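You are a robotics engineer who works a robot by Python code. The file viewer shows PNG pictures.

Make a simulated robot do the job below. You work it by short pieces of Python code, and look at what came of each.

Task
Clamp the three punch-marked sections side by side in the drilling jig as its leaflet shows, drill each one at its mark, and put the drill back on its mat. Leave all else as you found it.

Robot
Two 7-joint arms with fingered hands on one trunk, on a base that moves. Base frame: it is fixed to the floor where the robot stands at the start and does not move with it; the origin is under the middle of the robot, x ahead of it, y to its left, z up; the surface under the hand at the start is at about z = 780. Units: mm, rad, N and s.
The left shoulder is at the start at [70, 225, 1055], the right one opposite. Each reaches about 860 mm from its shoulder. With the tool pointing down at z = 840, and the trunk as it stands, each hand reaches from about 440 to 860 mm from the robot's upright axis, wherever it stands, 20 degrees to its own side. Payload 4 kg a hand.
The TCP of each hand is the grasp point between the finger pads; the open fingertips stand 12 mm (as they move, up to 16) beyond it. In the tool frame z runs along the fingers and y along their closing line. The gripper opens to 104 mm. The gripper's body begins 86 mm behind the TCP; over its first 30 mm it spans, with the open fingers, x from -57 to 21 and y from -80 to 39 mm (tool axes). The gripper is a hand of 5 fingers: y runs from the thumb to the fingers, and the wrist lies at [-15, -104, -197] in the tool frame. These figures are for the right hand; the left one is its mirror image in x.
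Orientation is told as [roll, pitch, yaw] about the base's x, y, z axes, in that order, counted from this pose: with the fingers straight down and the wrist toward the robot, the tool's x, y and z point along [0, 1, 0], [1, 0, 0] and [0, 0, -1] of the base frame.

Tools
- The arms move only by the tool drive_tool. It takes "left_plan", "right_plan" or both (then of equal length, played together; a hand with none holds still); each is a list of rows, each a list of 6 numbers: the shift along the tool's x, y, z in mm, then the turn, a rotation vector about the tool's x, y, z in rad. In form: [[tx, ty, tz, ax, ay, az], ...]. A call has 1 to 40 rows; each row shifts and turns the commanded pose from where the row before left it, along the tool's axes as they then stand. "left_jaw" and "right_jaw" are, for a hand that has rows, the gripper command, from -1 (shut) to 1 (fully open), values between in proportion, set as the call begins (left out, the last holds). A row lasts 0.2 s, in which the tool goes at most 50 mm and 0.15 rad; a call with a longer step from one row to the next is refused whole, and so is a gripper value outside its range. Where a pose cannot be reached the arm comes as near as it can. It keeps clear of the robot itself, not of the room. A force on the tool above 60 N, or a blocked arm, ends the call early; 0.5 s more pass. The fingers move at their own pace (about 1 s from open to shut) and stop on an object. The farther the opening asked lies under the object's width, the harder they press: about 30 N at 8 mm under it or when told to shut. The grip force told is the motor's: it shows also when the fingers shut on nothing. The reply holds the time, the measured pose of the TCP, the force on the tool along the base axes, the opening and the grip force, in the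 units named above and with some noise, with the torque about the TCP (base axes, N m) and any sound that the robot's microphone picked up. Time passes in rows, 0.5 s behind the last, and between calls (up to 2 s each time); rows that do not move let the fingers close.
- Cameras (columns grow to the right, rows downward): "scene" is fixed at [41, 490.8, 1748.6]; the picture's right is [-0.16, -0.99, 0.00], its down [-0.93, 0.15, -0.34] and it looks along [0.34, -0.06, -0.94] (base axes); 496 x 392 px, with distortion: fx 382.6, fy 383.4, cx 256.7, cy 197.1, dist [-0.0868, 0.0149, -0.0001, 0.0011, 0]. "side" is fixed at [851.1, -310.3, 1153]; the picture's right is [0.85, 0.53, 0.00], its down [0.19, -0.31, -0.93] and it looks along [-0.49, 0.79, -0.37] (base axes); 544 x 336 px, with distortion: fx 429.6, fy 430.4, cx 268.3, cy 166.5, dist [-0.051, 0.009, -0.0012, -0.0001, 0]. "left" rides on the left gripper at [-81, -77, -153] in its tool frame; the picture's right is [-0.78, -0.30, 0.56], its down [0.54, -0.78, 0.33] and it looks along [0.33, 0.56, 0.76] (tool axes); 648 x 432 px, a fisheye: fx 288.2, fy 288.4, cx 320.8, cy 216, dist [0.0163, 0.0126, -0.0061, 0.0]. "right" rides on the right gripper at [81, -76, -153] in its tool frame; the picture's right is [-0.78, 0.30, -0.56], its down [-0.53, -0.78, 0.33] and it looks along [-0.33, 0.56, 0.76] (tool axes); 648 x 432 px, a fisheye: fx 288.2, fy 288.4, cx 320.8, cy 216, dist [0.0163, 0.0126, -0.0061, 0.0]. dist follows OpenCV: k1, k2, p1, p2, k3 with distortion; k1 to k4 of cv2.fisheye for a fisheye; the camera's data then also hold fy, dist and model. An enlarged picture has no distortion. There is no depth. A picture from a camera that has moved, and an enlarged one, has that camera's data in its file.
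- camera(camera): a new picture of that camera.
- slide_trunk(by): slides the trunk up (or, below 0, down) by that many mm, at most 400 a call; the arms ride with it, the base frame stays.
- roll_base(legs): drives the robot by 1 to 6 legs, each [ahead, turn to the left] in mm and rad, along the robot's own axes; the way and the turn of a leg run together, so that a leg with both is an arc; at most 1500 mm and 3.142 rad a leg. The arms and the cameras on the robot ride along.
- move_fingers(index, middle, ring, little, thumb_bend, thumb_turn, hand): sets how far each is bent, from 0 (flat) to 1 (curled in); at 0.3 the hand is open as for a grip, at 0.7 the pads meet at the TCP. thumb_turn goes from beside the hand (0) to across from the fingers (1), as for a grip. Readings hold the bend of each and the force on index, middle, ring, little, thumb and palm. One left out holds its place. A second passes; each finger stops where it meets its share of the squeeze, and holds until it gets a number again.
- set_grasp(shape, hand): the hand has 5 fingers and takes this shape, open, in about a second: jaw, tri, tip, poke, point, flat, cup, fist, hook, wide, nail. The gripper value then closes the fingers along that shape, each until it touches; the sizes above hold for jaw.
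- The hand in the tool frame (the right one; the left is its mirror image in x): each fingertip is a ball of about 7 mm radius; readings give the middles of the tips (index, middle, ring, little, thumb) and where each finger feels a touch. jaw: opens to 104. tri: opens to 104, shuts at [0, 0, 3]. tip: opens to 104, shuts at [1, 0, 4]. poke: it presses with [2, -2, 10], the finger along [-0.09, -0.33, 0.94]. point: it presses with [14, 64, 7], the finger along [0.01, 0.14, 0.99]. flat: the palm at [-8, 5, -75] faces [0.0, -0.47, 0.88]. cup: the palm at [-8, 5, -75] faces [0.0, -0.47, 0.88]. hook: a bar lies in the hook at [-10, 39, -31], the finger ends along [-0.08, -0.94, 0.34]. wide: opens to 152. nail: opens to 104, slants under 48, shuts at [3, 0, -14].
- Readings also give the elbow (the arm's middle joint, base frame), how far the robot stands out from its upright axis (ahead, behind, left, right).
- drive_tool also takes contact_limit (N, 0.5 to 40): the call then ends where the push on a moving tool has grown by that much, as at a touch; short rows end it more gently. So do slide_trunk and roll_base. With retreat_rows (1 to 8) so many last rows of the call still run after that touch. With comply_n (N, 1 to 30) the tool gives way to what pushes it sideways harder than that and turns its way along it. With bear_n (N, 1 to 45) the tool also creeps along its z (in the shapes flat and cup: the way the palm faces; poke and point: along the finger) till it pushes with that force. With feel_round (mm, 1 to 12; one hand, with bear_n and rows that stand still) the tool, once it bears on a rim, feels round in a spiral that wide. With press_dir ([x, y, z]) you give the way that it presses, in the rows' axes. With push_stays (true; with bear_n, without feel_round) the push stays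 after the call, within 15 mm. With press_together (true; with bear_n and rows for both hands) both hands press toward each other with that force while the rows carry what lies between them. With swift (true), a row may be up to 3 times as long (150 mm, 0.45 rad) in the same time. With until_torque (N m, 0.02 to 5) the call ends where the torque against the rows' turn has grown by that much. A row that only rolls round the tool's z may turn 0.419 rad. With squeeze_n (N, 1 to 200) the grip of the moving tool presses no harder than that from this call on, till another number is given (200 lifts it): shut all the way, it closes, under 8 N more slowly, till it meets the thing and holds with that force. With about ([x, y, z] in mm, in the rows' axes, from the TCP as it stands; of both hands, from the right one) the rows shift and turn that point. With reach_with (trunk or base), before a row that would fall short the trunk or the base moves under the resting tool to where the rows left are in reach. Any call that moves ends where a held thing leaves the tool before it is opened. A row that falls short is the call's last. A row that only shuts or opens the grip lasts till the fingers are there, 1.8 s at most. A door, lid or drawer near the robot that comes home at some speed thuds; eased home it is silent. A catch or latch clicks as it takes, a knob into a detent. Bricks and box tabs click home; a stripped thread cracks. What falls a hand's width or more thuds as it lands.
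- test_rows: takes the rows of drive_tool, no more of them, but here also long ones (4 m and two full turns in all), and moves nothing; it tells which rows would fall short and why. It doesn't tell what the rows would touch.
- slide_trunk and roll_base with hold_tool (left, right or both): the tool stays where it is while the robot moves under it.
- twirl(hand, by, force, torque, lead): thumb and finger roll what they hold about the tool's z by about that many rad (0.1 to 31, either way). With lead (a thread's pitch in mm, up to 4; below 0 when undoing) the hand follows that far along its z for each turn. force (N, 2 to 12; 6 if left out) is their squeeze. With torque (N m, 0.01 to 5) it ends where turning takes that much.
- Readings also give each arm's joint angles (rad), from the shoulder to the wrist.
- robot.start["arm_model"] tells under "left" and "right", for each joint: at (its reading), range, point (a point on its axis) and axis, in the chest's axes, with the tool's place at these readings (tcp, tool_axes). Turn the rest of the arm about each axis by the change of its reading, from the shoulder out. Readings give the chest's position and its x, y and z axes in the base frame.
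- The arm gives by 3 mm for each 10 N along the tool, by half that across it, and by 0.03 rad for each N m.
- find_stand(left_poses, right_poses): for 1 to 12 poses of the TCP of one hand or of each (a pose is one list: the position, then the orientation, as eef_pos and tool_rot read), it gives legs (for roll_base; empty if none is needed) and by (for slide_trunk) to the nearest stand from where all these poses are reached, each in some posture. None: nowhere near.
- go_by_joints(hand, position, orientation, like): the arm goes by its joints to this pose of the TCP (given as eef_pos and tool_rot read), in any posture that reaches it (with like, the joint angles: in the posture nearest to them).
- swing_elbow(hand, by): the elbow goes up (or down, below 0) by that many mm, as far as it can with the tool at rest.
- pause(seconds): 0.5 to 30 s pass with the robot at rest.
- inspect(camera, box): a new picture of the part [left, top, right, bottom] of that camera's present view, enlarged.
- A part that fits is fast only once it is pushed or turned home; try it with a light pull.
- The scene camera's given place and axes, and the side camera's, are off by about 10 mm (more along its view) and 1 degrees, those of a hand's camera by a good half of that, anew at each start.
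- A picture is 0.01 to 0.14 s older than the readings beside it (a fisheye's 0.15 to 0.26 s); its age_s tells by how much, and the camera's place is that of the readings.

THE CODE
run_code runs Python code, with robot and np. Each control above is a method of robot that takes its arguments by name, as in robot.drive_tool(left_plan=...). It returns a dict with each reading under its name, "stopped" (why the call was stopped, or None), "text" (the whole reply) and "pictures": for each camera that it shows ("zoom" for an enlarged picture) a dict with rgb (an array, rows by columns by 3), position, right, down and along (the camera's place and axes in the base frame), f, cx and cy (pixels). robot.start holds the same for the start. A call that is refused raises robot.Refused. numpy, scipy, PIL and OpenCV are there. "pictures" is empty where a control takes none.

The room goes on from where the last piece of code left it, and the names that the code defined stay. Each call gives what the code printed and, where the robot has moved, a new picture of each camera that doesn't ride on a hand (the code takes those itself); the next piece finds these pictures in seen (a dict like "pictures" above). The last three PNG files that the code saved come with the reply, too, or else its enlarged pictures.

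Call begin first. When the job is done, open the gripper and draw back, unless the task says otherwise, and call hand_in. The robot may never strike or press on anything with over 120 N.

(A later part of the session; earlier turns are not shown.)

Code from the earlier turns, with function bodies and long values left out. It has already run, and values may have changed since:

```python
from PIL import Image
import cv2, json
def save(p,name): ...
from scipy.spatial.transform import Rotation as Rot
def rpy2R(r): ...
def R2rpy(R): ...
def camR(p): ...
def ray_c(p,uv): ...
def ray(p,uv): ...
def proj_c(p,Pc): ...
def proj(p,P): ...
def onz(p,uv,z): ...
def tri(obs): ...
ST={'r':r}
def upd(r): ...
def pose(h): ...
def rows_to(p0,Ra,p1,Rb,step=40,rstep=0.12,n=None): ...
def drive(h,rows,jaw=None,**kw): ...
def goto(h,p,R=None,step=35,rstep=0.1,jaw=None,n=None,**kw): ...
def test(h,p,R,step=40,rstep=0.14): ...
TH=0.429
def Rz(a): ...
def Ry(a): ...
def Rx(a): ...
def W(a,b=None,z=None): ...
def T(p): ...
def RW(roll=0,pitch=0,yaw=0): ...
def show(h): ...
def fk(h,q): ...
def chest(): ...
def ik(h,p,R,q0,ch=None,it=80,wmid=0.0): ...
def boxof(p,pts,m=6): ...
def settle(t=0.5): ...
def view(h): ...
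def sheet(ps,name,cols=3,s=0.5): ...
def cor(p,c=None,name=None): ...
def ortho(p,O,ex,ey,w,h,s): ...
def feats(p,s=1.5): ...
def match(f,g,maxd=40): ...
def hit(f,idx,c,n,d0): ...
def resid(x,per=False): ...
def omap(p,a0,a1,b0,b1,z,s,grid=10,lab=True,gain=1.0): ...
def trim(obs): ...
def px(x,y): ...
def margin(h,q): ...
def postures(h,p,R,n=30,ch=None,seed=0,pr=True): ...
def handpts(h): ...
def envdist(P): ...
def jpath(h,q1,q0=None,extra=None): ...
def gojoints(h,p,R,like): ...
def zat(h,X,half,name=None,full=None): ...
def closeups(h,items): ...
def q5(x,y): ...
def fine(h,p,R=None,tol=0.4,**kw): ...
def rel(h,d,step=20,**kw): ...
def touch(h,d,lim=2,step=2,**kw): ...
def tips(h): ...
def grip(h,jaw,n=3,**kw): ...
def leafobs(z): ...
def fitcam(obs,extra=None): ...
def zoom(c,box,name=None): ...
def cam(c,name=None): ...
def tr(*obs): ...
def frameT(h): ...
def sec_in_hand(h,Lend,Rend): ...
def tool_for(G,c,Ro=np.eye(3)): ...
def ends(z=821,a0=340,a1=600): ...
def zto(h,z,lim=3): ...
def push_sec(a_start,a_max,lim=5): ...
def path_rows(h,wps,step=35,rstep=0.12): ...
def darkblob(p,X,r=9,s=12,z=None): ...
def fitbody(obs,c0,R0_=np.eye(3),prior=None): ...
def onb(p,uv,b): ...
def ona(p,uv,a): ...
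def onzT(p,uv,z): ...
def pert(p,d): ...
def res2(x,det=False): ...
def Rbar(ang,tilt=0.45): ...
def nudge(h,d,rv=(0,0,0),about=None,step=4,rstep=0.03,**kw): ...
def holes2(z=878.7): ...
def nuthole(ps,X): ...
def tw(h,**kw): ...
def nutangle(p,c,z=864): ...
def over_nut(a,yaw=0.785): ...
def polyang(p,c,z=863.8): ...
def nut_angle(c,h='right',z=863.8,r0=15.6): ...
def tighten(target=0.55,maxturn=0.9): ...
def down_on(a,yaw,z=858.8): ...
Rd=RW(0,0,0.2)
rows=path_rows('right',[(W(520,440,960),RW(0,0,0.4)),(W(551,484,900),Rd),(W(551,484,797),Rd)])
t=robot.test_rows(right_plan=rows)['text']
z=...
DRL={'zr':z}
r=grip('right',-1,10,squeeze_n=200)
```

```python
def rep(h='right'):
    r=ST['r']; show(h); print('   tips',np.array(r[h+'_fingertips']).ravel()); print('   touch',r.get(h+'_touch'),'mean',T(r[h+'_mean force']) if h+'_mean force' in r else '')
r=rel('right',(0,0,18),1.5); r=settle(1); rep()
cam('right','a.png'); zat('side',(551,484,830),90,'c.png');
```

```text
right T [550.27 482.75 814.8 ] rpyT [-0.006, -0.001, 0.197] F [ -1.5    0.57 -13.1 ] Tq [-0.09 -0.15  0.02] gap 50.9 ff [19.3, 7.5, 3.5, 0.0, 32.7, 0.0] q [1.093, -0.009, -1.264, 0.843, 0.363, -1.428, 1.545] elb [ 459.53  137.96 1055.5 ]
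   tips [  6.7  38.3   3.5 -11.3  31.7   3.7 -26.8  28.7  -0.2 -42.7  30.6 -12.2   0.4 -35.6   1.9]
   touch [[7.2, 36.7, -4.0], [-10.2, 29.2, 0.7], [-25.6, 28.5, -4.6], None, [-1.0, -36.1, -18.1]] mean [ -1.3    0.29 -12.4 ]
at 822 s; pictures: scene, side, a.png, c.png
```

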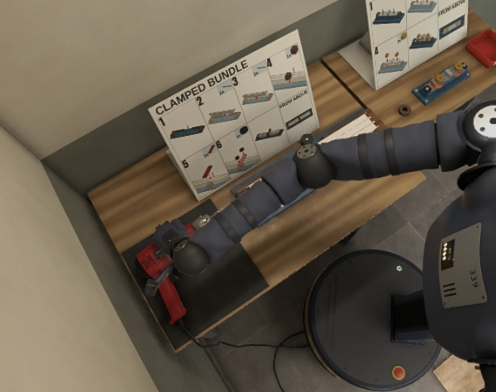

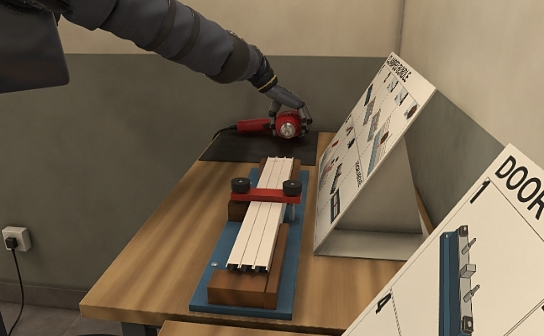

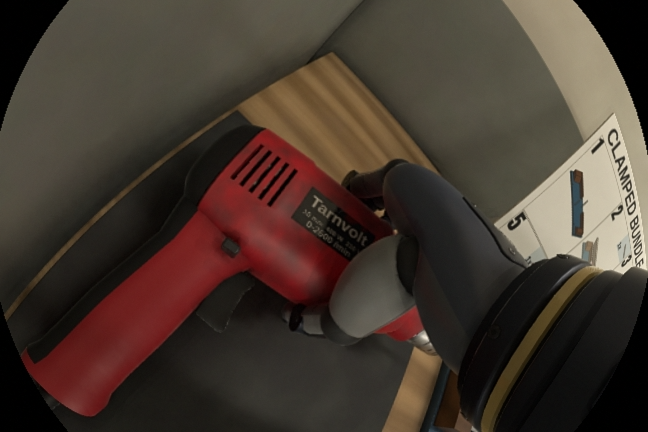

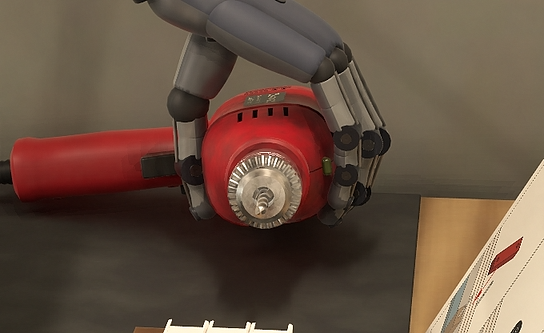

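```python
r=rel('right',(0,0,-14),1.5); rep()
r=touch('right',(0,0,-6),12,0.7); rep()
zat('side',(551,484,830),90,'b.png')
for s in (12,4):
    r=grip('right',-1,4,squeeze_n=s)
r=grip('right',1,8); rep()
f=cam('right','a.png'); zat('side',(551,484,830),90,'c.png');
```

```text
right T [550.22 480.25 801.5 ] rpyT [0.003, 0.009, 0.196] F [ 1.6  -0.84 -9.5 ] Tq [0.15 0.33 0.13] gap 50.7 ff [18.8, 8.7, 6.3, 0.0, 30.0, 0.1] q [1.075, -0.012, -1.26, 0.819, 0.358, -1.391, 1.546] elb [ 455.05  138.02 1049.2 ]
   tips [  5.4  37.9   3.4 -11.3  31.7   3.7 -26.8  28.7  -0.2 -42.7  30.6 -12.2   0.4 -35.6   1.9]
   touch [[7.0, 37.1, -4.6], [-10.8, 28.9, 0.8], [-25.3, 29.4, -4.7], None, [-0.9, -31.2, -0.9]] mean 
right T [550.25 480.78 796.3 ] rpyT [0.008, 0.015, 0.2] F [ 0.21 -0.98 -7.9 ] Tq [0.22 0.5  0.26] gap 50.6 ff [18.3, 9.5, 6.6, 0.0, 29.8, 0.0] q [1.068, -0.014, -1.258, 0.806, 0.358, -1.372, 1.543] elb [ 453.73  137.31 1048.7 ]
   tips [  5.4  37.9   3.4 -11.3  31.7   3.7 -27.4  28.8   0.9 -42.7  30.6 -12.2   0.4 -35.6   1.9]
   touch [[6.2, 37.2, -4.6], [-10.3, 28.8, 0.9], [-26.9, 29.5, -5.4], None, [-0.3, -30.4, -1.1]] mean 
right T [550.59 480.08 796.5 ] rpyT [0.0, -0.002, 0.195] F [-0.59  0.16  0.2 ] Tq [0.01 0.03 0.02] gap 97.5 ff [0.0, 0.0, 0.0, 0.1, 0.0, 0.0] q [1.066, -0.023, -1.265, 0.801, 0.34, -1.381, 1.553] elb [ 455.42  136.43 1046.4 ]
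   tips [  6.   57.9   2.3 -11.3  58.2   4.6 -27.7  60.3  -0.8 -42.4  57.2 -19.1   0.3 -59.9   1.2]
   touch None mean [ 0.03 -0.1  -0.46]
at 838 s; pictures: scene, side, b.png, a.png, c.png
```

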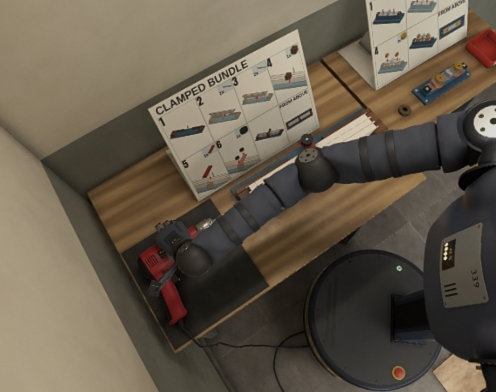

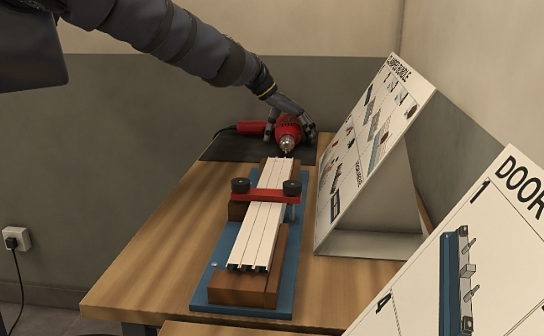

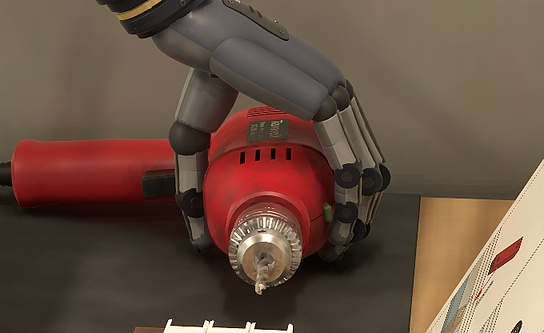

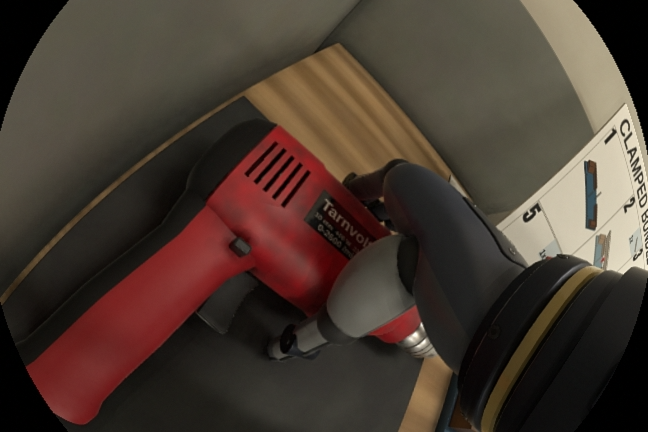

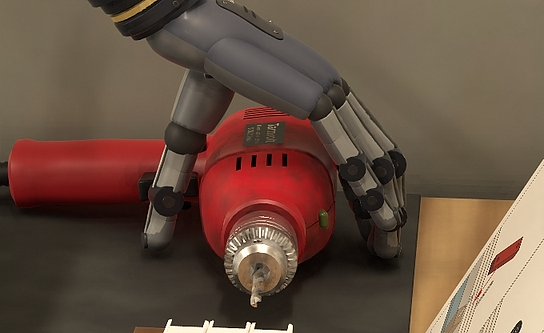

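```python
rel('right',(0,0,95),8); settle()
f=cam('right'); z=zat('right',(530,450,812),130,None,f); DRL['zr2']=z
Image.fromarray(omap(z,380,630,290,610,814,3,20,gain=1.3)).save('b.png')
```

```text
at 844 s; pictures: scene, side, b.png
```

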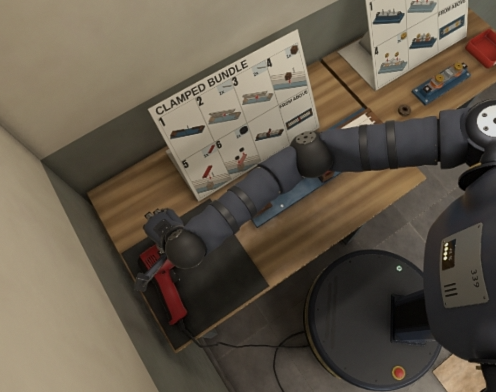

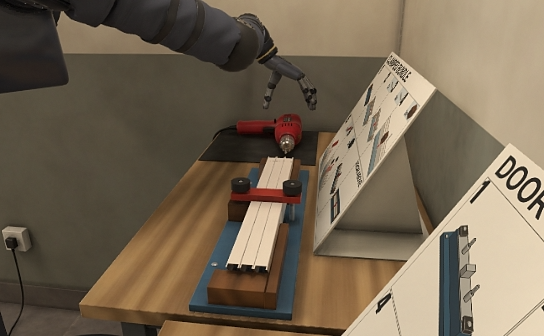

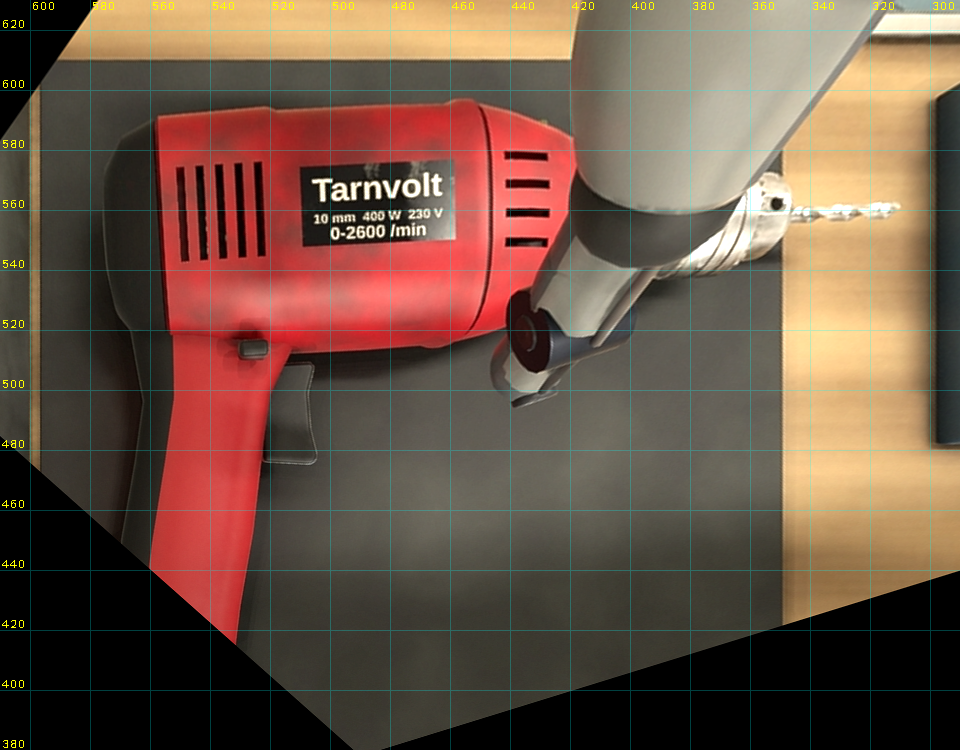

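```python
Rd=RW(0,0,0.25)
goto('right',W(552,499,870),Rd,step=6,contact_limit=3); settle(); show('right')
m=frameT('right')[0]
r=touch('right',(552-m[0],499-m[1],-40),3,3)
if not r['stopped']: r=touch('right',(0,0,795.5-frameT('right')[0][2]),3,2)
rep(); print(tips('right'))
cam('right','b.png')
if not r['stopped']:
    r=grip('right',-1,10,squeeze_n=200); rep(); print(r['right_bend'])
cam('right','a.png'); zat('side',(551,484,830),90,'c.png');
```

```text
right T [550.98 498.49 869.8 ] rpyT [-0.004, -0.001, 0.248] F [-0.13 -0.05  0.2 ] Tq [-0.01  0.03 -0.03] gap 97.5 ff [0.0, 0.1, 0.1, 0.0, 0.0, 0.1] q [1.164, -0.019, -1.194, 0.862, 0.377, -1.478, 1.433] elb [ 458.54  149.51 1075.3 ]
right T [553.07 498.74 795.9 ] rpyT [-0.003, 0.0, 0.248] F [ 0.15 -0.4  -0.1 ] Tq [-0.02 -0.05  0.  ] gap 97.5 ff [0.0, 0.0, 0.0, 0.1, 0.0, 0.0] q [1.168, -0.077, -1.468, 0.649, 0.552, -1.251, 1.541] elb [ 447.48  158.75 1072.7 ]
   tips [  6.   57.9   2.3 -11.3  58.2   4.6 -27.7  60.3  -0.8 -42.4  57.2 -19.1   0.3 -59.9   1.2]
   touch None mean 
[[607.73 518.76 793.58]
 [612.27 502.06 791.33]
 [618.33 486.69 796.78]
 [618.92 471.73 815.13]
 [494.93 484.32 794.7 ]]
right T [550.82 499.33 797.8 ] rpyT [-0.003, -0.009, 0.25] F [-6.49 -1.21  1.9 ] Tq [-0.   -0.24 -0.04] gap 70.3 ff [18.3, 10.2, 6.1, 0.2, 40.5, 0.0] q [1.166, -0.077, -1.473, 0.654, 0.545, -1.255, 1.548] elb [ 447.48  158.75 1072.7 ]
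   tips [  4.4  37.2   3.7 -10.9  32.    4.2 -26.7  32.8   0.2 -42.4  32.5 -11.7   1.4 -41.3   4.8]
   touch [[5.9, 34.5, -1.5], [-10.1, 30.8, 0.8], [-26.8, 27.5, -0.1], None, [1.5, -35.8, -32.2]] mean [-3.91 -1.43  1.18]
[0.47, 0.5, 0.51, 0.52, 0.38, 0.99]
at 860 s; pictures: scene, side, b.png, a.png, c.png
```

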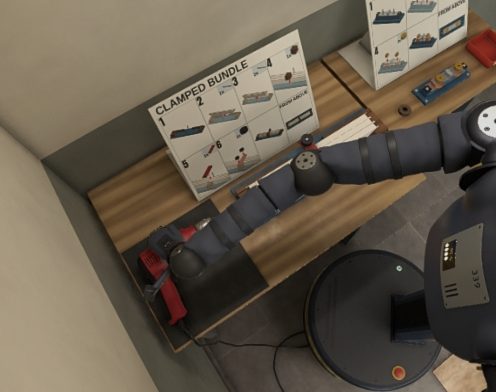

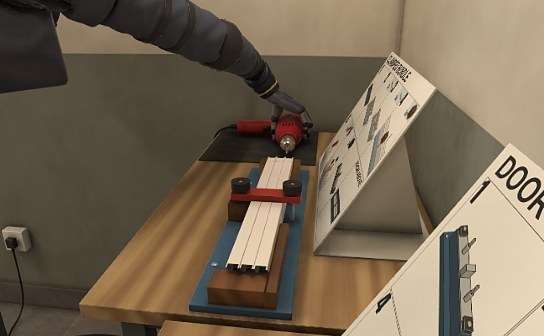

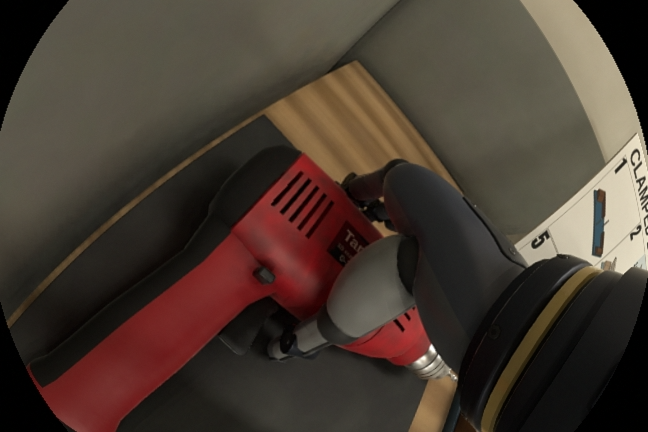

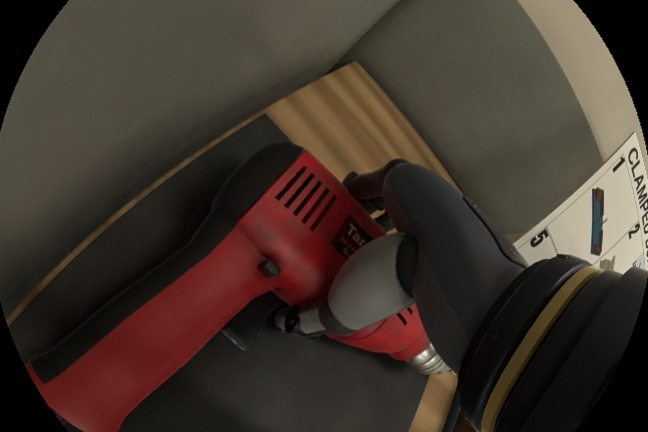

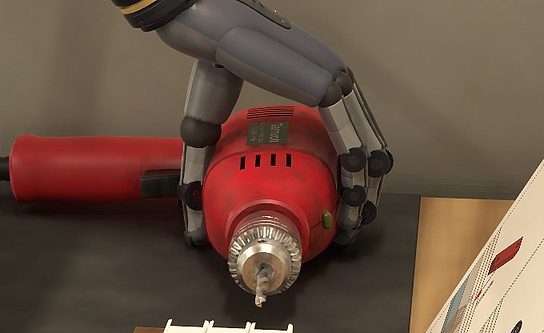

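```python
def mf(h,**kw):
    r=upd(robot.move_fingers(hand=h,**kw)); rep(h); print('   bend',r[h+'_bend'],'gf',r[h+'_gripper_force']); return r
rel('right',(-2,0,-1),1)
r=mf('right',thumb_bend=0.7)
cam('right','a.png'); zat('side',(551,484,830),90,'c.png');
```

```text
right T [553.75 499.97 795.8 ] rpyT [-0.008, -0.012, 0.244] F [1.61 2.56 0.2 ] Tq [ 0.04 -0.3  -0.1 ] gap 59.8 ff [11.2, 5.1, 1.8, 0.1, 18.5, 0.0] q [1.164, -0.082, -1.475, 0.646, 0.538, -1.253, 1.552] elb [ 442.68  159.08 1073.6 ]
   tips [  6.1  32.4   4.2 -10.9  28.9   2.5 -27.9  29.2   0.2 -42.4  32.5 -11.7   0.7 -42.2   2.7]
   touch [[7.6, 31.5, -2.5], [-10.8, 24.9, 0.1], [-27.3, 26.2, -2.9], None, [0.3, -40.1, -31.8]] mean [0.19 1.6  0.7 ]
   bend [0.51, 0.54, 0.53, 0.52, 0.47, 0.99] gf 18.0
at 862 s; pictures: scene, side, a.png, c.png
```

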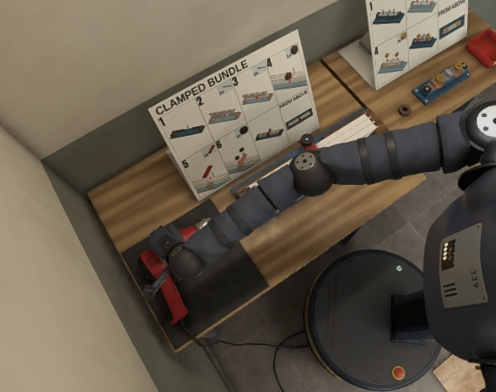

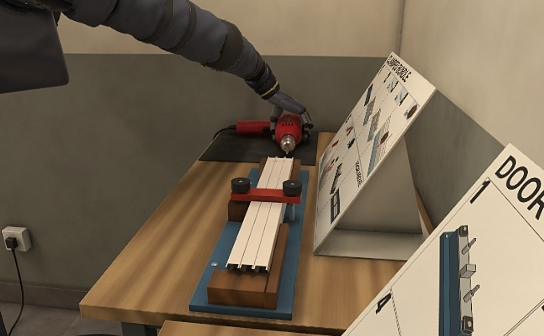

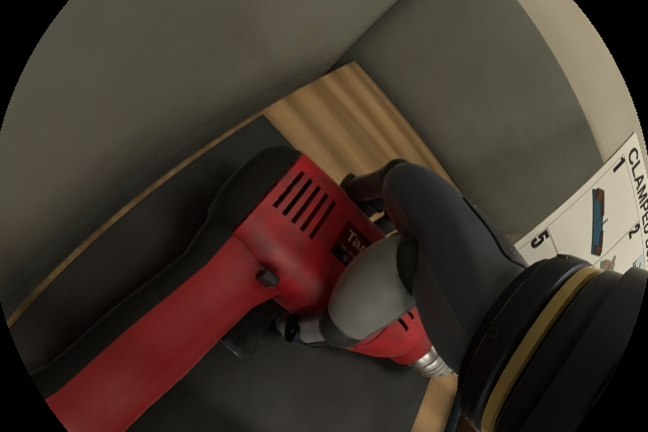

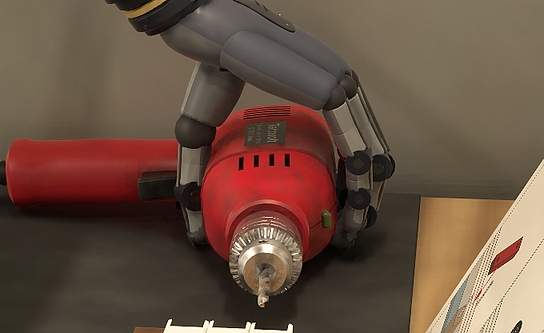

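```python
r=grip('right',1,7); 
rel('right',(0,0,3),1.5); settle(); m=frameT('right')[0]; show('right')
rel('right',(546.5-m[0],498.5-m[1],0),2); r=touch('right',(0,0,-4),2,0.7); rep()
r=grip('right',-1,10,squeeze_n=200); rep(); print(r['right_bend'],r['right_gripper_force'])
cam('right','a.png'); zat('side',(551,484,830),90,'c.png');
```

```text
right T [550.54 499.45 799.1 ] rpyT [-0.004, -0.001, 0.247] F [ 0.76 -0.02  0.4 ] Tq [ 0.01 -0.03  0.  ] gap 95.1 ff [0.0, 0.0, 0.0, 0.0, 0.1, 0.0] q [1.169, -0.075, -1.466, 0.66, 0.548, -1.262, 1.545] elb [ 447.28  159.5  1075.1 ]
right T [546.05 497.33 794.7 ] rpyT [-0.004, -0.001, 0.247] F [-0.05  0.13  1.  ] Tq [-0.02 -0.06 -0.03] gap 95.1 ff [0.1, 0.1, 0.0, 0.0, 0.0, 0.1] q [1.161, -0.075, -1.468, 0.672, 0.539, -1.265, 1.557] elb [ 446.17  159.24 1074.2 ]
   tips [  5.8  57.6   1.4 -10.3  59.    3.4 -27.   59.5  -0.4 -43.2  55.7 -18.    0.3 -59.8   0.7]
   touch None mean 
right T [546.02 497.02 794.5 ] rpyT [-0.003, -0.004, 0.248] F [-1.78 -1.49  0.3 ] Tq [ 0.11 -0.12 -0.04] gap 55.8 ff [17.4, 12.2, 2.6, 0.0, 31.3, 0.0] q [1.159, -0.073, -1.47, 0.675, 0.536, -1.265, 1.562] elb [ 446.63  158.81 1073.6 ]
   tips [  5.8  40.9   3.8 -11.3  34.5   3.5 -27.1  35.3   0.2 -42.7  36.6 -11.5   0.8 -34.3   2.1]
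   touch [[8.2, 39.8, -24.9], [-10.3, 31.0, 4.0], [-27.1, 32.5, -3.8], None, [0.5, -31.1, 0.4]] mean [ 0.17 -0.39  0.54]
[0.43, 0.5, 0.49, 0.48, 0.55, 0.99] 30.2
at 877 s; pictures: scene, side, a.png, c.png
```

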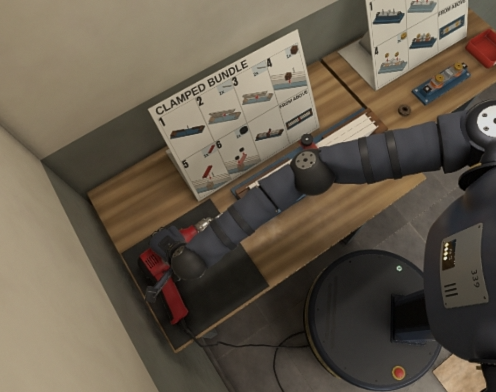

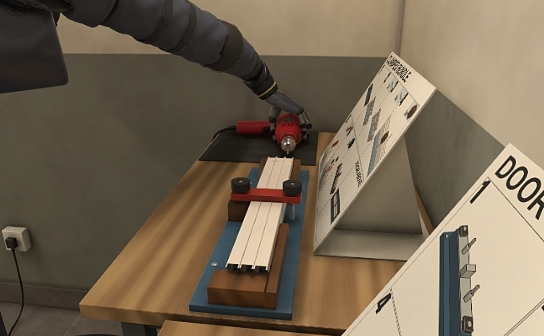

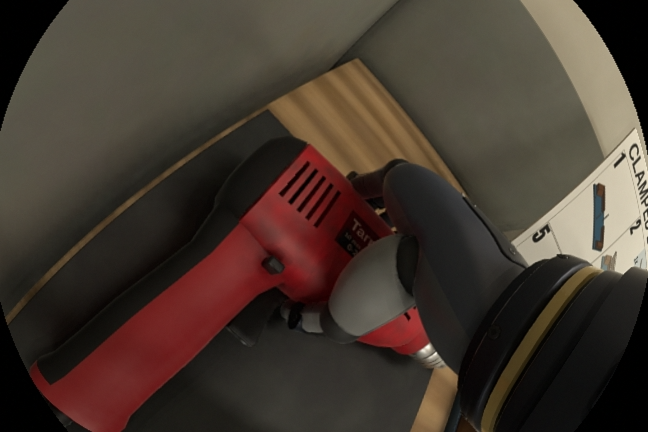

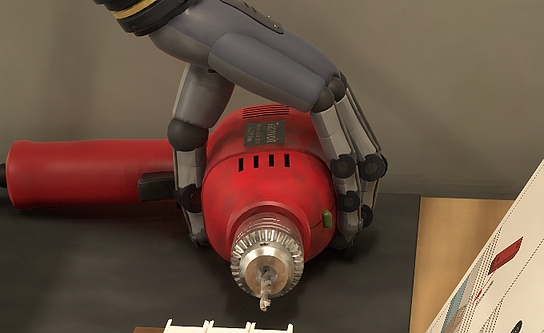

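```python
r=rel('right',(0,0,12),1.5); rep()
r=rel('right',(0,0,14),1.5); r=settle(1); rep()
cam('right','a.png'); zat('side',(551,484,840),90,'c.png');
```

```text
right T [548.78 498.72 805.4 ] rpyT [-0.006, -0.008, 0.245] F [ -0.31   0.03 -12.8 ] Tq [ 0.1  -0.26 -0.01] gap 54.8 ff [15.5, 9.9, 2.5, 0.3, 30.9, 0.1] q [1.189, -0.052, -1.504, 0.721, 0.576, -1.292, 1.576] elb [ 453.6   155.29 1077.9 ]
   tips [  5.8  40.9   3.8 -11.3  34.5   3.5 -27.1  35.3   0.2 -42.7  36.6 -11.5  -0.3 -34.2   3.9]
   touch [[8.4, 40.0, -25.0], [-10.1, 29.9, 1.5], [-27.0, 33.0, -5.3], None, [-0.7, -30.0, -0.8]] mean 
right T [548.48 497.1  820.3 ] rpyT [-0.006, 0.003, 0.248] F [ -0.06   0.58 -13.1 ] Tq [ 0.03 -0.29  0.  ] gap 54.7 ff [15.4, 9.6, 2.3, 0.4, 29.6, 0.0] q [1.206, -0.03, -1.485, 0.773, 0.588, -1.332, 1.567] elb [ 461.44  153.68 1086.7 ]
   tips [  7.1  40.    3.9 -10.1  33.1   3.6 -27.1  35.3   0.2 -41.9  36.3 -11.7   0.5 -34.6   3. ]
   touch [[9.0, 40.0, -25.3], [-10.1, 29.6, 0.7], [-27.3, 32.0, -4.3], [-39.9, 31.1, -12.2], [0.2, -30.2, -2.2]] mean [  0.01   0.15 -12.89]
at 883 s; pictures: scene, side, a.png, c.png
```

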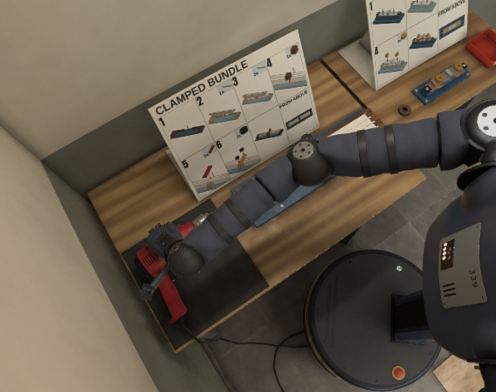

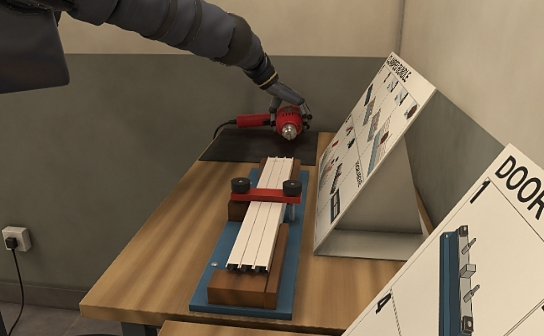

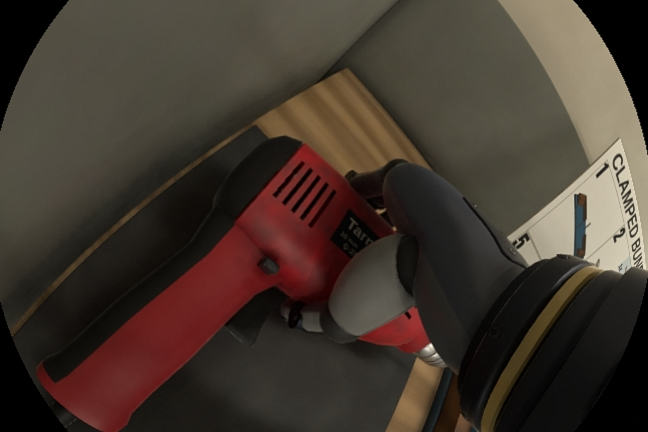

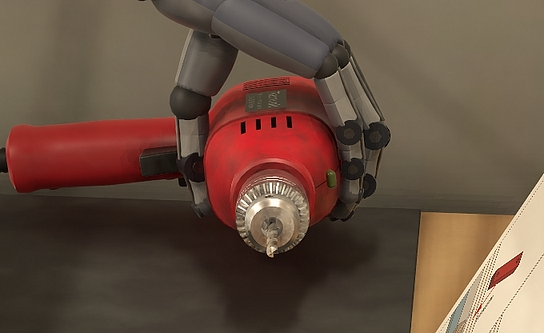

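```python
def handzoom():
    z=zoom('right',[130,110,390,370]); return z
def slip(z0,z1):
    g0=cv2.cvtColor(z0['rgb'],cv2.COLOR_RGB2GRAY); g1=cv2.cvtColor(z1['rgb'],cv2.COLOR_RGB2GRAY)
    out=[]
    for (x,y) in SLP:
        t=g0[y-28:y+28,x-28:x+28]; w=g1[max(0,y-90):y+90,max(0,x-90):x+90]
        m=cv2.matchTemplate(w,t,cv2.TM_CCOEFF_NORMED); _,v,_,l=cv2.minMaxLoc(m); out.append((l[0]+28+max(0,x-90)-x,l[1]+28+max(0,y-90)-y,round(v,2)))
    return out
hz0=handzoom(); save(hz0,'a.png')
settle(5); hz1=handzoom(); save(hz1,'b.png'); rep()
```

```text
right T [547.86 498.15 819.6 ] rpyT [-0.002, 0.0, 0.248] F [  0.03  -0.89 -13.  ] Tq [ 0.06 -0.29  0.02] gap 53.9 ff [15.0, 9.8, 2.6, 1.0, 30.2, 0.0] q [1.204, -0.028, -1.485, 0.778, 0.586, -1.328, 1.573] elb [ 460.91  153.49 1085.2 ]
   tips [  6.1  40.5   4.  -10.1  33.1   3.6 -27.1  35.3   0.2 -41.9  36.3 -11.7   0.  -33.7   3. ]
   touch [[8.4, 39.8, -24.5], [-9.9, 29.9, 1.5], [-27.3, 32.3, -4.5], [-40.5, 31.5, -12.3], [0.0, -29.4, -1.9]] mean [  0.01  -0.05 -13.08]
at 888 s; pictures: scene, side, a.png, b.png
```

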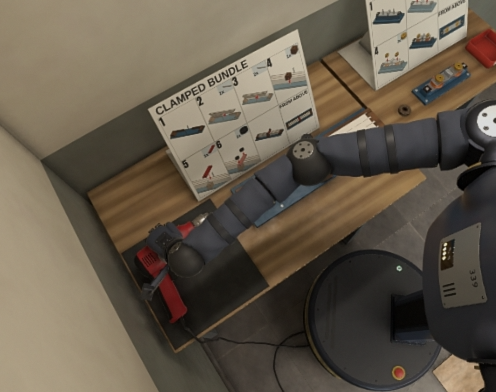

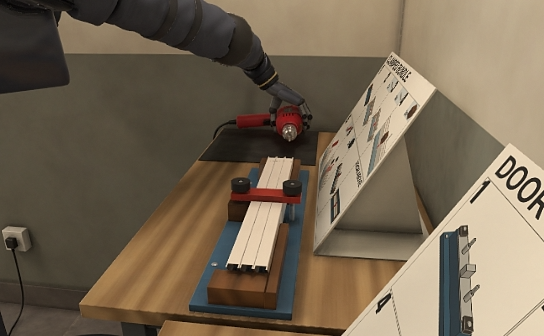

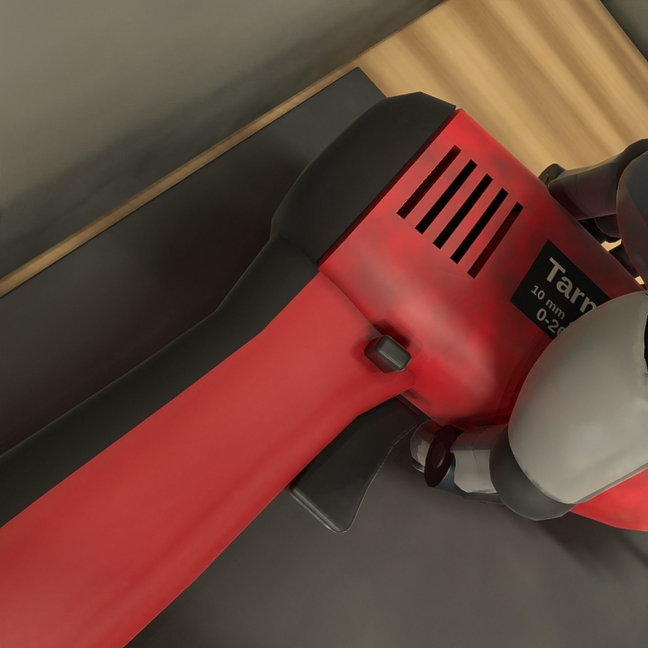

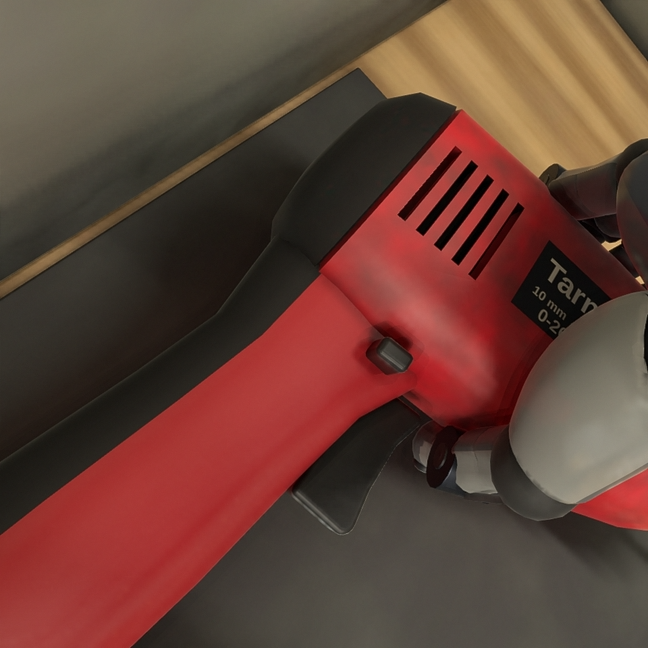

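```python
SLP=[(455,195),(388,355),(560,275)]
p0,Rg0=pose('right'); RLIE=Rg0.copy(); PLIE=p0.copy()
ax=W(np.array([1,0.07,0]))/np.linalg.norm([1,0.07,0])
wps=[]
for k,th in enumerate(np.linspace(0,1.62,6)[1:]):
    wps.append((W(548-4*(k+1),498-7*(k+1),832+185*np.sin(min(th,1.57))),Rot.from_rotvec(ax*th).as_matrix()@Rg0))
t=robot.test_rows(right_plan=path_rows('right',wps,rstep=0.14))['text']; print(t)
if t.startswith('every'):
    for p,R in wps:
        r=goto('right',p,R,step=8,rstep=0.045); rep(); hz=handzoom(); print('   slip',slip(hz1,hz))
        if r['stopped'] or max(abs(v) for s in slip(hz1,hz) for v in s[:2])>45: break
    save(hz,'a.png'); zoom('side',[170,0,400,180],'b.png')
```

```text
every row is in reach
right fingertips at the last pose, as now bent (base frame): [[321.0, 663.0, 1031.0], [316.0, 661.0, 1013.0], [322.0, 661.0, 997.0], [330.0, 652.0, 982.0], [257.0, 628.0, 1012.0]]
right T [542.89 491.85 891.6 ] rpyT [0.317, -0.058, 0.242] F [ -1.05  -0.62 -14.  ] Tq [ 0.16 -0.36  0.  ] gap 55.7 ff [14.2, 9.9, 2.3, 0.7, 29.9, 0.1] q [1.197, 0.253, -1.41, 1.314, 0.459, -1.346, 1.848] elb [ 527.74   89.71 1086.4 ]
   tips [  6.3  41.1   5.2 -10.1  33.1   3.6 -27.5  34.9  -0.4 -43.3  36.9 -11.5  -0.5 -34.5   3.7]
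   touch [[9.5, 39.1, -23.8], [-12.2, 29.9, 1.7], [-27.9, 31.5, -4.4], [-41.0, 31.8, -13.5], [-1.7, -30.0, -3.0]] mean 
   slip [(-9, 13, 0.94), (1, 7, 0.76), (-1, 2, 0.94)]
  err 2.3 0.009
right T [540.77 481.93 942.9 ] rpyT [0.635, -0.099, 0.215] F [  0.19  -1.74 -14.  ] Tq [ 0.12 -0.47  0.06] gap 54.8 ff [13.3, 9.5, 1.5, 0.7, 28.4, 0.0] q [1.15, 0.426, -1.356, 1.599, 0.293, -1.25, 2.089] elb [ 557.59   39.33 1077.4 ]
   tips [  5.3  41.1   5.3 -10.1  33.1   3.6 -27.5  34.9  -0.4 -44.2  37.1 -13.1  -2.5 -32.6   3.4]
   touch [[7.6, 39.2, -25.3], [-11.2, 30.4, 1.1], [-28.0, 32.6, -6.3], [-41.3, 32.3, -12.7], [-2.2, -30.1, -2.6]] mean 
   slip [(-19, 18, 0.83), (-3, 12, 0.69), (-5, 1, 0.77)]
  err 2.6 0.007
right T [535.27 479.06 986.2 ] rpyT [0.966, -0.15, 0.165] F [ -0.14   0.17 -14.4 ] Tq [ 0.21 -0.47  0.06] gap 54.7 ff [12.0, 10.5, 1.4, 2.3, 29.1, 0.0] q [1.038, 0.517, -1.293, 1.752, -0.005, -1.129, 2.356] elb [ 564.39    3.01 1054.7 ]
   tips [  5.3  41.1   5.3 -12.1  32.8   4.1 -27.7  33.6   0.5 -43.9  38.5 -12.2  -0.9 -32.5   2.8]
   touch [[8.6, 39.0, -23.9], [-11.8, 28.9, 1.6], [-27.1, 32.0, -6.2], [-45.0, 31.1, -31.2], [-1.5, -29.7, -4.0]] mean 
   slip [(-15, 11, 0.89), (0, 18, 0.6), (-6, 2, 0.78)]
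  err 2.9 0.003
right T [ 532.8   467.87 1008.2 ] rpyT [1.291, -0.173, 0.117] F [ -0.81  -1.06 -14.8 ] Tq [ 0.2  -0.47  0.09] gap 54.1 ff [11.7, 10.2, 1.4, 4.3, 29.8, 0.0] q [0.876, 0.555, -1.222, 1.792, -0.393, -0.981, 2.676] elb [ 548.25  -32.05 1023.7 ]
   tips [  5.2  40.3   5.3 -12.1  32.8   4.1 -27.7  33.6   0.5 -43.9  38.5 -12.2  -0.9 -32.5   2.8]
   touch [[7.2, 39.3, -7.1], [-11.1, 28.5, 1.3], [-28.3, 32.5, -6.8], [-44.0, 31.5, -30.9], [-1.1, -30.0, -3.8]] mean 
   slip [(-18, 19, 0.86), (12, 28, 0.52), (-4, 3, 0.74)]
  err 2.0 0.003
right T [ 527.64  464.29 1018.5 ] rpyT [1.617, -0.177, 0.063] F [ -0.51  -0.64 -13.7 ] Tq [ 0.22 -0.57  0.02] gap 53.5 ff [10.4, 9.8, 1.7, 4.9, 29.3, 0.1] q [0.499, 0.37, -0.831, 1.702, -0.942, -0.682, 2.894] elb [467.84 -45.09 934.6 ]
   tips [  5.2  40.3   5.3 -11.5  32.1   3.7 -29.5  35.6  -1.2 -44.2  39.1 -12.9  -0.9 -32.5   2.8]
   touch [[8.2, 37.6, -23.3], [-12.2, 28.8, 0.5], [-28.9, 33.0, -6.5], [-44.2, 32.8, -31.7], [-0.8, -33.4, -17.6]] mean 
   slip [(-18, 26, 0.77), (20, 34, 0.46), (-1, 4, 0.68)]
at 902 s; pictures: scene, side, a.png, b.png
```

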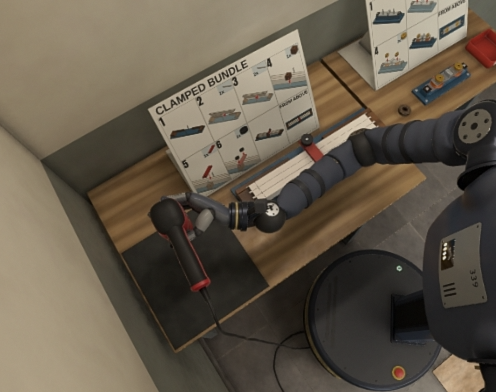

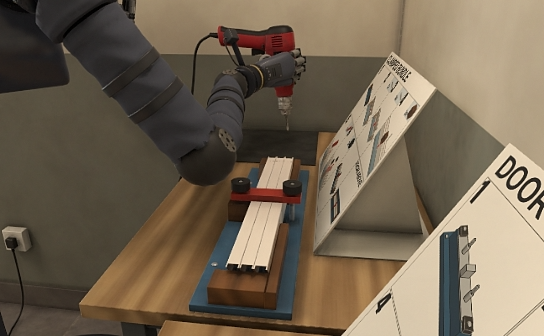

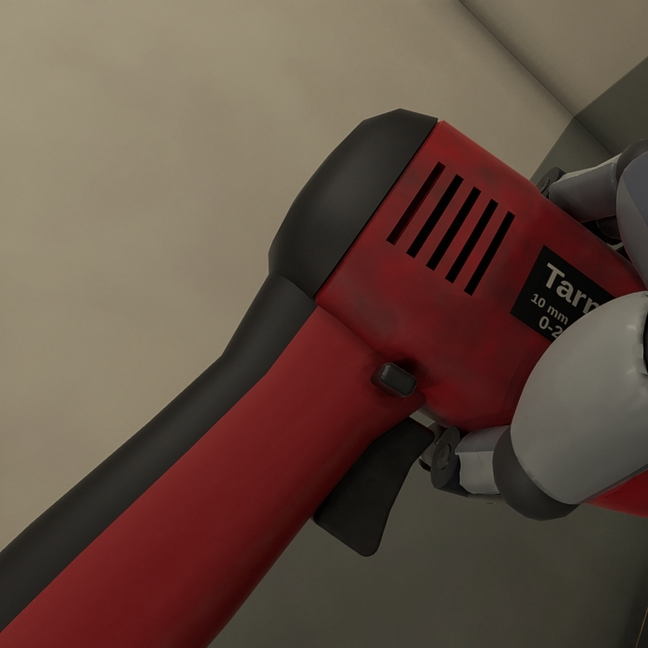

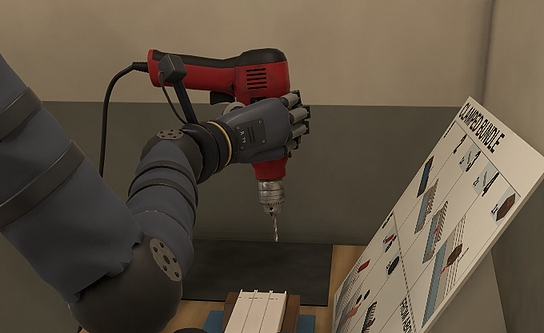

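```python
upd(robot.slide_trunk(by=100)); rep(); hz=handzoom(); print(slip(hz1,hz))
pU,RU=pose('right')
zs=zat('side',(528,450,1040),150,'a.png'); zc=zat('scene',(480,450,1130),130,'b.png')
def chestT(a,b,hd,z): return W(a,b,z),Rz(TH+hd)
for yaw in (0,-0.3,0.3):
    for zt in (1150,1300):
        print('yaw',yaw,'trunk',zt)
        _=postures('right',W(556,228,1020),Rz(yaw)@RU,n=14,ch=chestT(6,-69,-0.04,zt))
```

```text
right T [ 527.67  464.83 1118.1 ] rpyT [1.615, -0.175, 0.062] F [ -1.07  -0.17 -13.6 ] Tq [ 0.2  -0.52  0.04] gap 53.6 ff [10.6, 9.6, 1.6, 5.2, 29.2, 0.0] q [0.503, 0.368, -0.834, 1.7, -0.939, -0.688, 2.894] elb [ 467.82  -45.85 1033.3 ]
   tips [  5.2  40.3   4.8 -11.5  32.1   3.7 -29.   34.7  -0.6 -44.2  39.1 -12.9  -0.9 -32.5   2.8]
   touch [[7.7, 37.7, -23.9], [-11.6, 28.9, 1.0], [-28.6, 32.9, -6.9], [-44.7, 32.8, -32.1], [-1.6, -34.1, -16.9]] mean 
[(-17, 26, 0.78), (3, 20, 0.39), (0, 4, 0.69)]
yaw 0 trunk 1150
[ 1.4  -0.11 -1.91  1.24 -0.98 -0.61 -2.3 ] 0.29 elbow [ 388.39 -253.73 1086.83]
[ 0.9  -0.12 -1.21  1.24  2.28  0.14 -0.05] 0.28 elbow [ 327.47 -249.15  952.37]
[ 0.7  -0.23 -0.92  1.24 -2.3   0.14 -2.08] 0.17 elbow [ 284.75 -215.63  915.07]
[ 0.62 -0.29 -0.79  1.24 -2.09  0.22 -2.43] 0.11 elbow [ 264.6  -195.74  905.17]
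[ 0.61 -0.3  -0.77  1.24  1.06 -0.24  0.67] 0.1 elbow [ 261.35 -192.29  904.02]
yaw 0 trunk 1300
[ 0.9  -0.22 -1.62  0.77 -1.98 -0.52 -1.82] 0.18 elbow [ 318.8  -216.09 1101.87]
[ 0.55 -0.36 -0.73  0.77  2.53 -0.4  -0.96] 0.04 elbow [ 242.71 -174.55 1048.23]
yaw -0.3 trunk 1150
[ 1.47 -0.22 -2.02  1.34 -0.5  -1.   -2.62] 0.18 elbow [ 385.7  -219.7  1109.81]
[ 0.66 -0.25 -1.06  1.34  2.35  0.43 -0.5 ] 0.15 elbow [ 273.02 -207.33  907.62]
[ 0.5  -0.36 -0.85  1.34 -0.63 -0.29  2.19] 0.04 elbow [ 228.22 -172.43  889.7 ]
yaw -0.3 trunk 1300
[ 0.88 -0.24 -1.71  0.91 -1.26 -0.74 -2.52] 0.16 elbow [ 311.22 -208.35 1095.77]
[ 0.57 -0.28 -1.14  0.91 -1.89 -0.43 -2.52] 0.12 elbow [ 247.21 -193.83 1042.84]
yaw 0.3 trunk 1150
[ 1.36 -0.14 -1.85  0.98 -2.   -0.5  -1.31] 0.26 elbow [ 385.22 -245.04 1077.91]
[ 0.87 -0.23 -0.93  0.98  2.18 -0.44 -0.11] 0.17 elbow [ 321.63 -216.92  955.18]
[ 0.77 -0.33 -0.68  0.98  1.8  -0.58  0.02] 0.08 elbow [ 296.96 -188.46  938.91]
yaw 0.3 trunk 1300
at 905 s; pictures: scene, side, a.png, b.png
```

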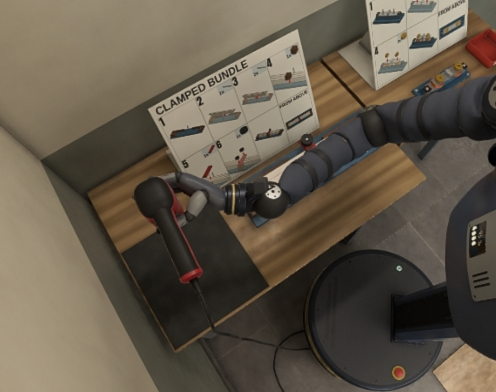

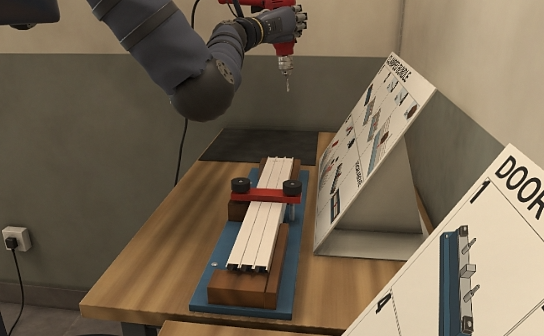

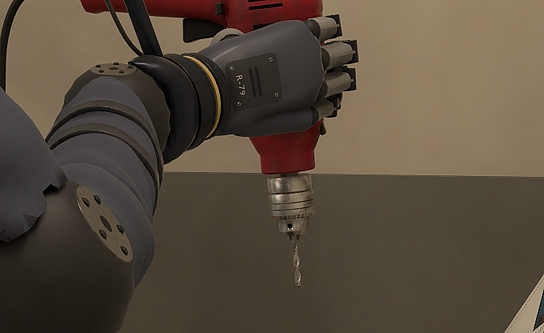

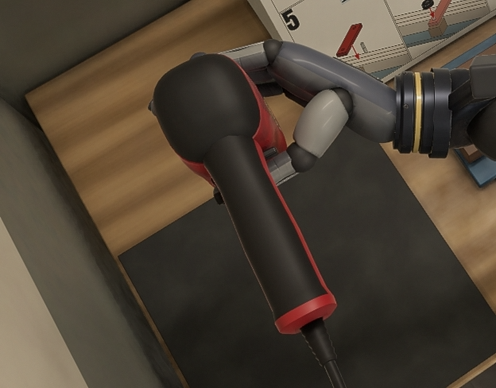

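```python
r=upd(robot.roll_base(legs=[[-90,0],[0,-0.3]])); print(r['robot x, y, heading'],T(r['chest position']),r['stands out']); rep(); show('left'); hz=handzoom(); print(slip(hz1,hz))
```

```text
[35.0, -64.9, 0.987] [   7.25  -69.73 1301.  ] [696.0, 270.0, 562.0, 406.0]
right T [ 586.2   241.55 1118.7 ] rpyT [1.614, -0.175, -0.233] F [ -0.07  -0.63 -12.4 ] Tq [ 0.09 -0.39  0.04] gap 53.5 ff [10.1, 9.6, 1.6, 5.5, 28.9, 0.0] q [0.501, 0.37, -0.833, 1.703, -0.934, -0.688, 2.887] elb [ 374.19 -228.67 1034.2 ]
   tips [  4.3  40.5   3.5 -11.5  32.1   3.7 -29.   34.7  -0.6 -43.9  37.9 -12.   -0.9 -32.4   3.2]
   touch [[6.7, 39.1, -23.4], [-12.1, 28.8, 1.4], [-27.9, 33.2, -7.6], [-45.0, 33.0, -30.6], [-0.7, -29.0, -1.9]] mean 
left T [ 190.32  380.74 1180.3 ] rpyT [0.002, 0.0, 0.293] F [ 0.37 -0.39  0.2 ] Tq [-0.   -0.01  0.02] gap 0.1 ff [0.1, 0.0, 0.0, 0.0, 0.0, 0.0] q [0.52, 0.881, 0.126, 2.436, 1.208, -1.965, 0.499] elb [ -87.39  440.25 1131.5 ]
[(-13, 24, 0.81), (24, 33, 0.47), (2, 5, 0.71)]
at 908 s; pictures: scene, side, 1003_zoom.png
```

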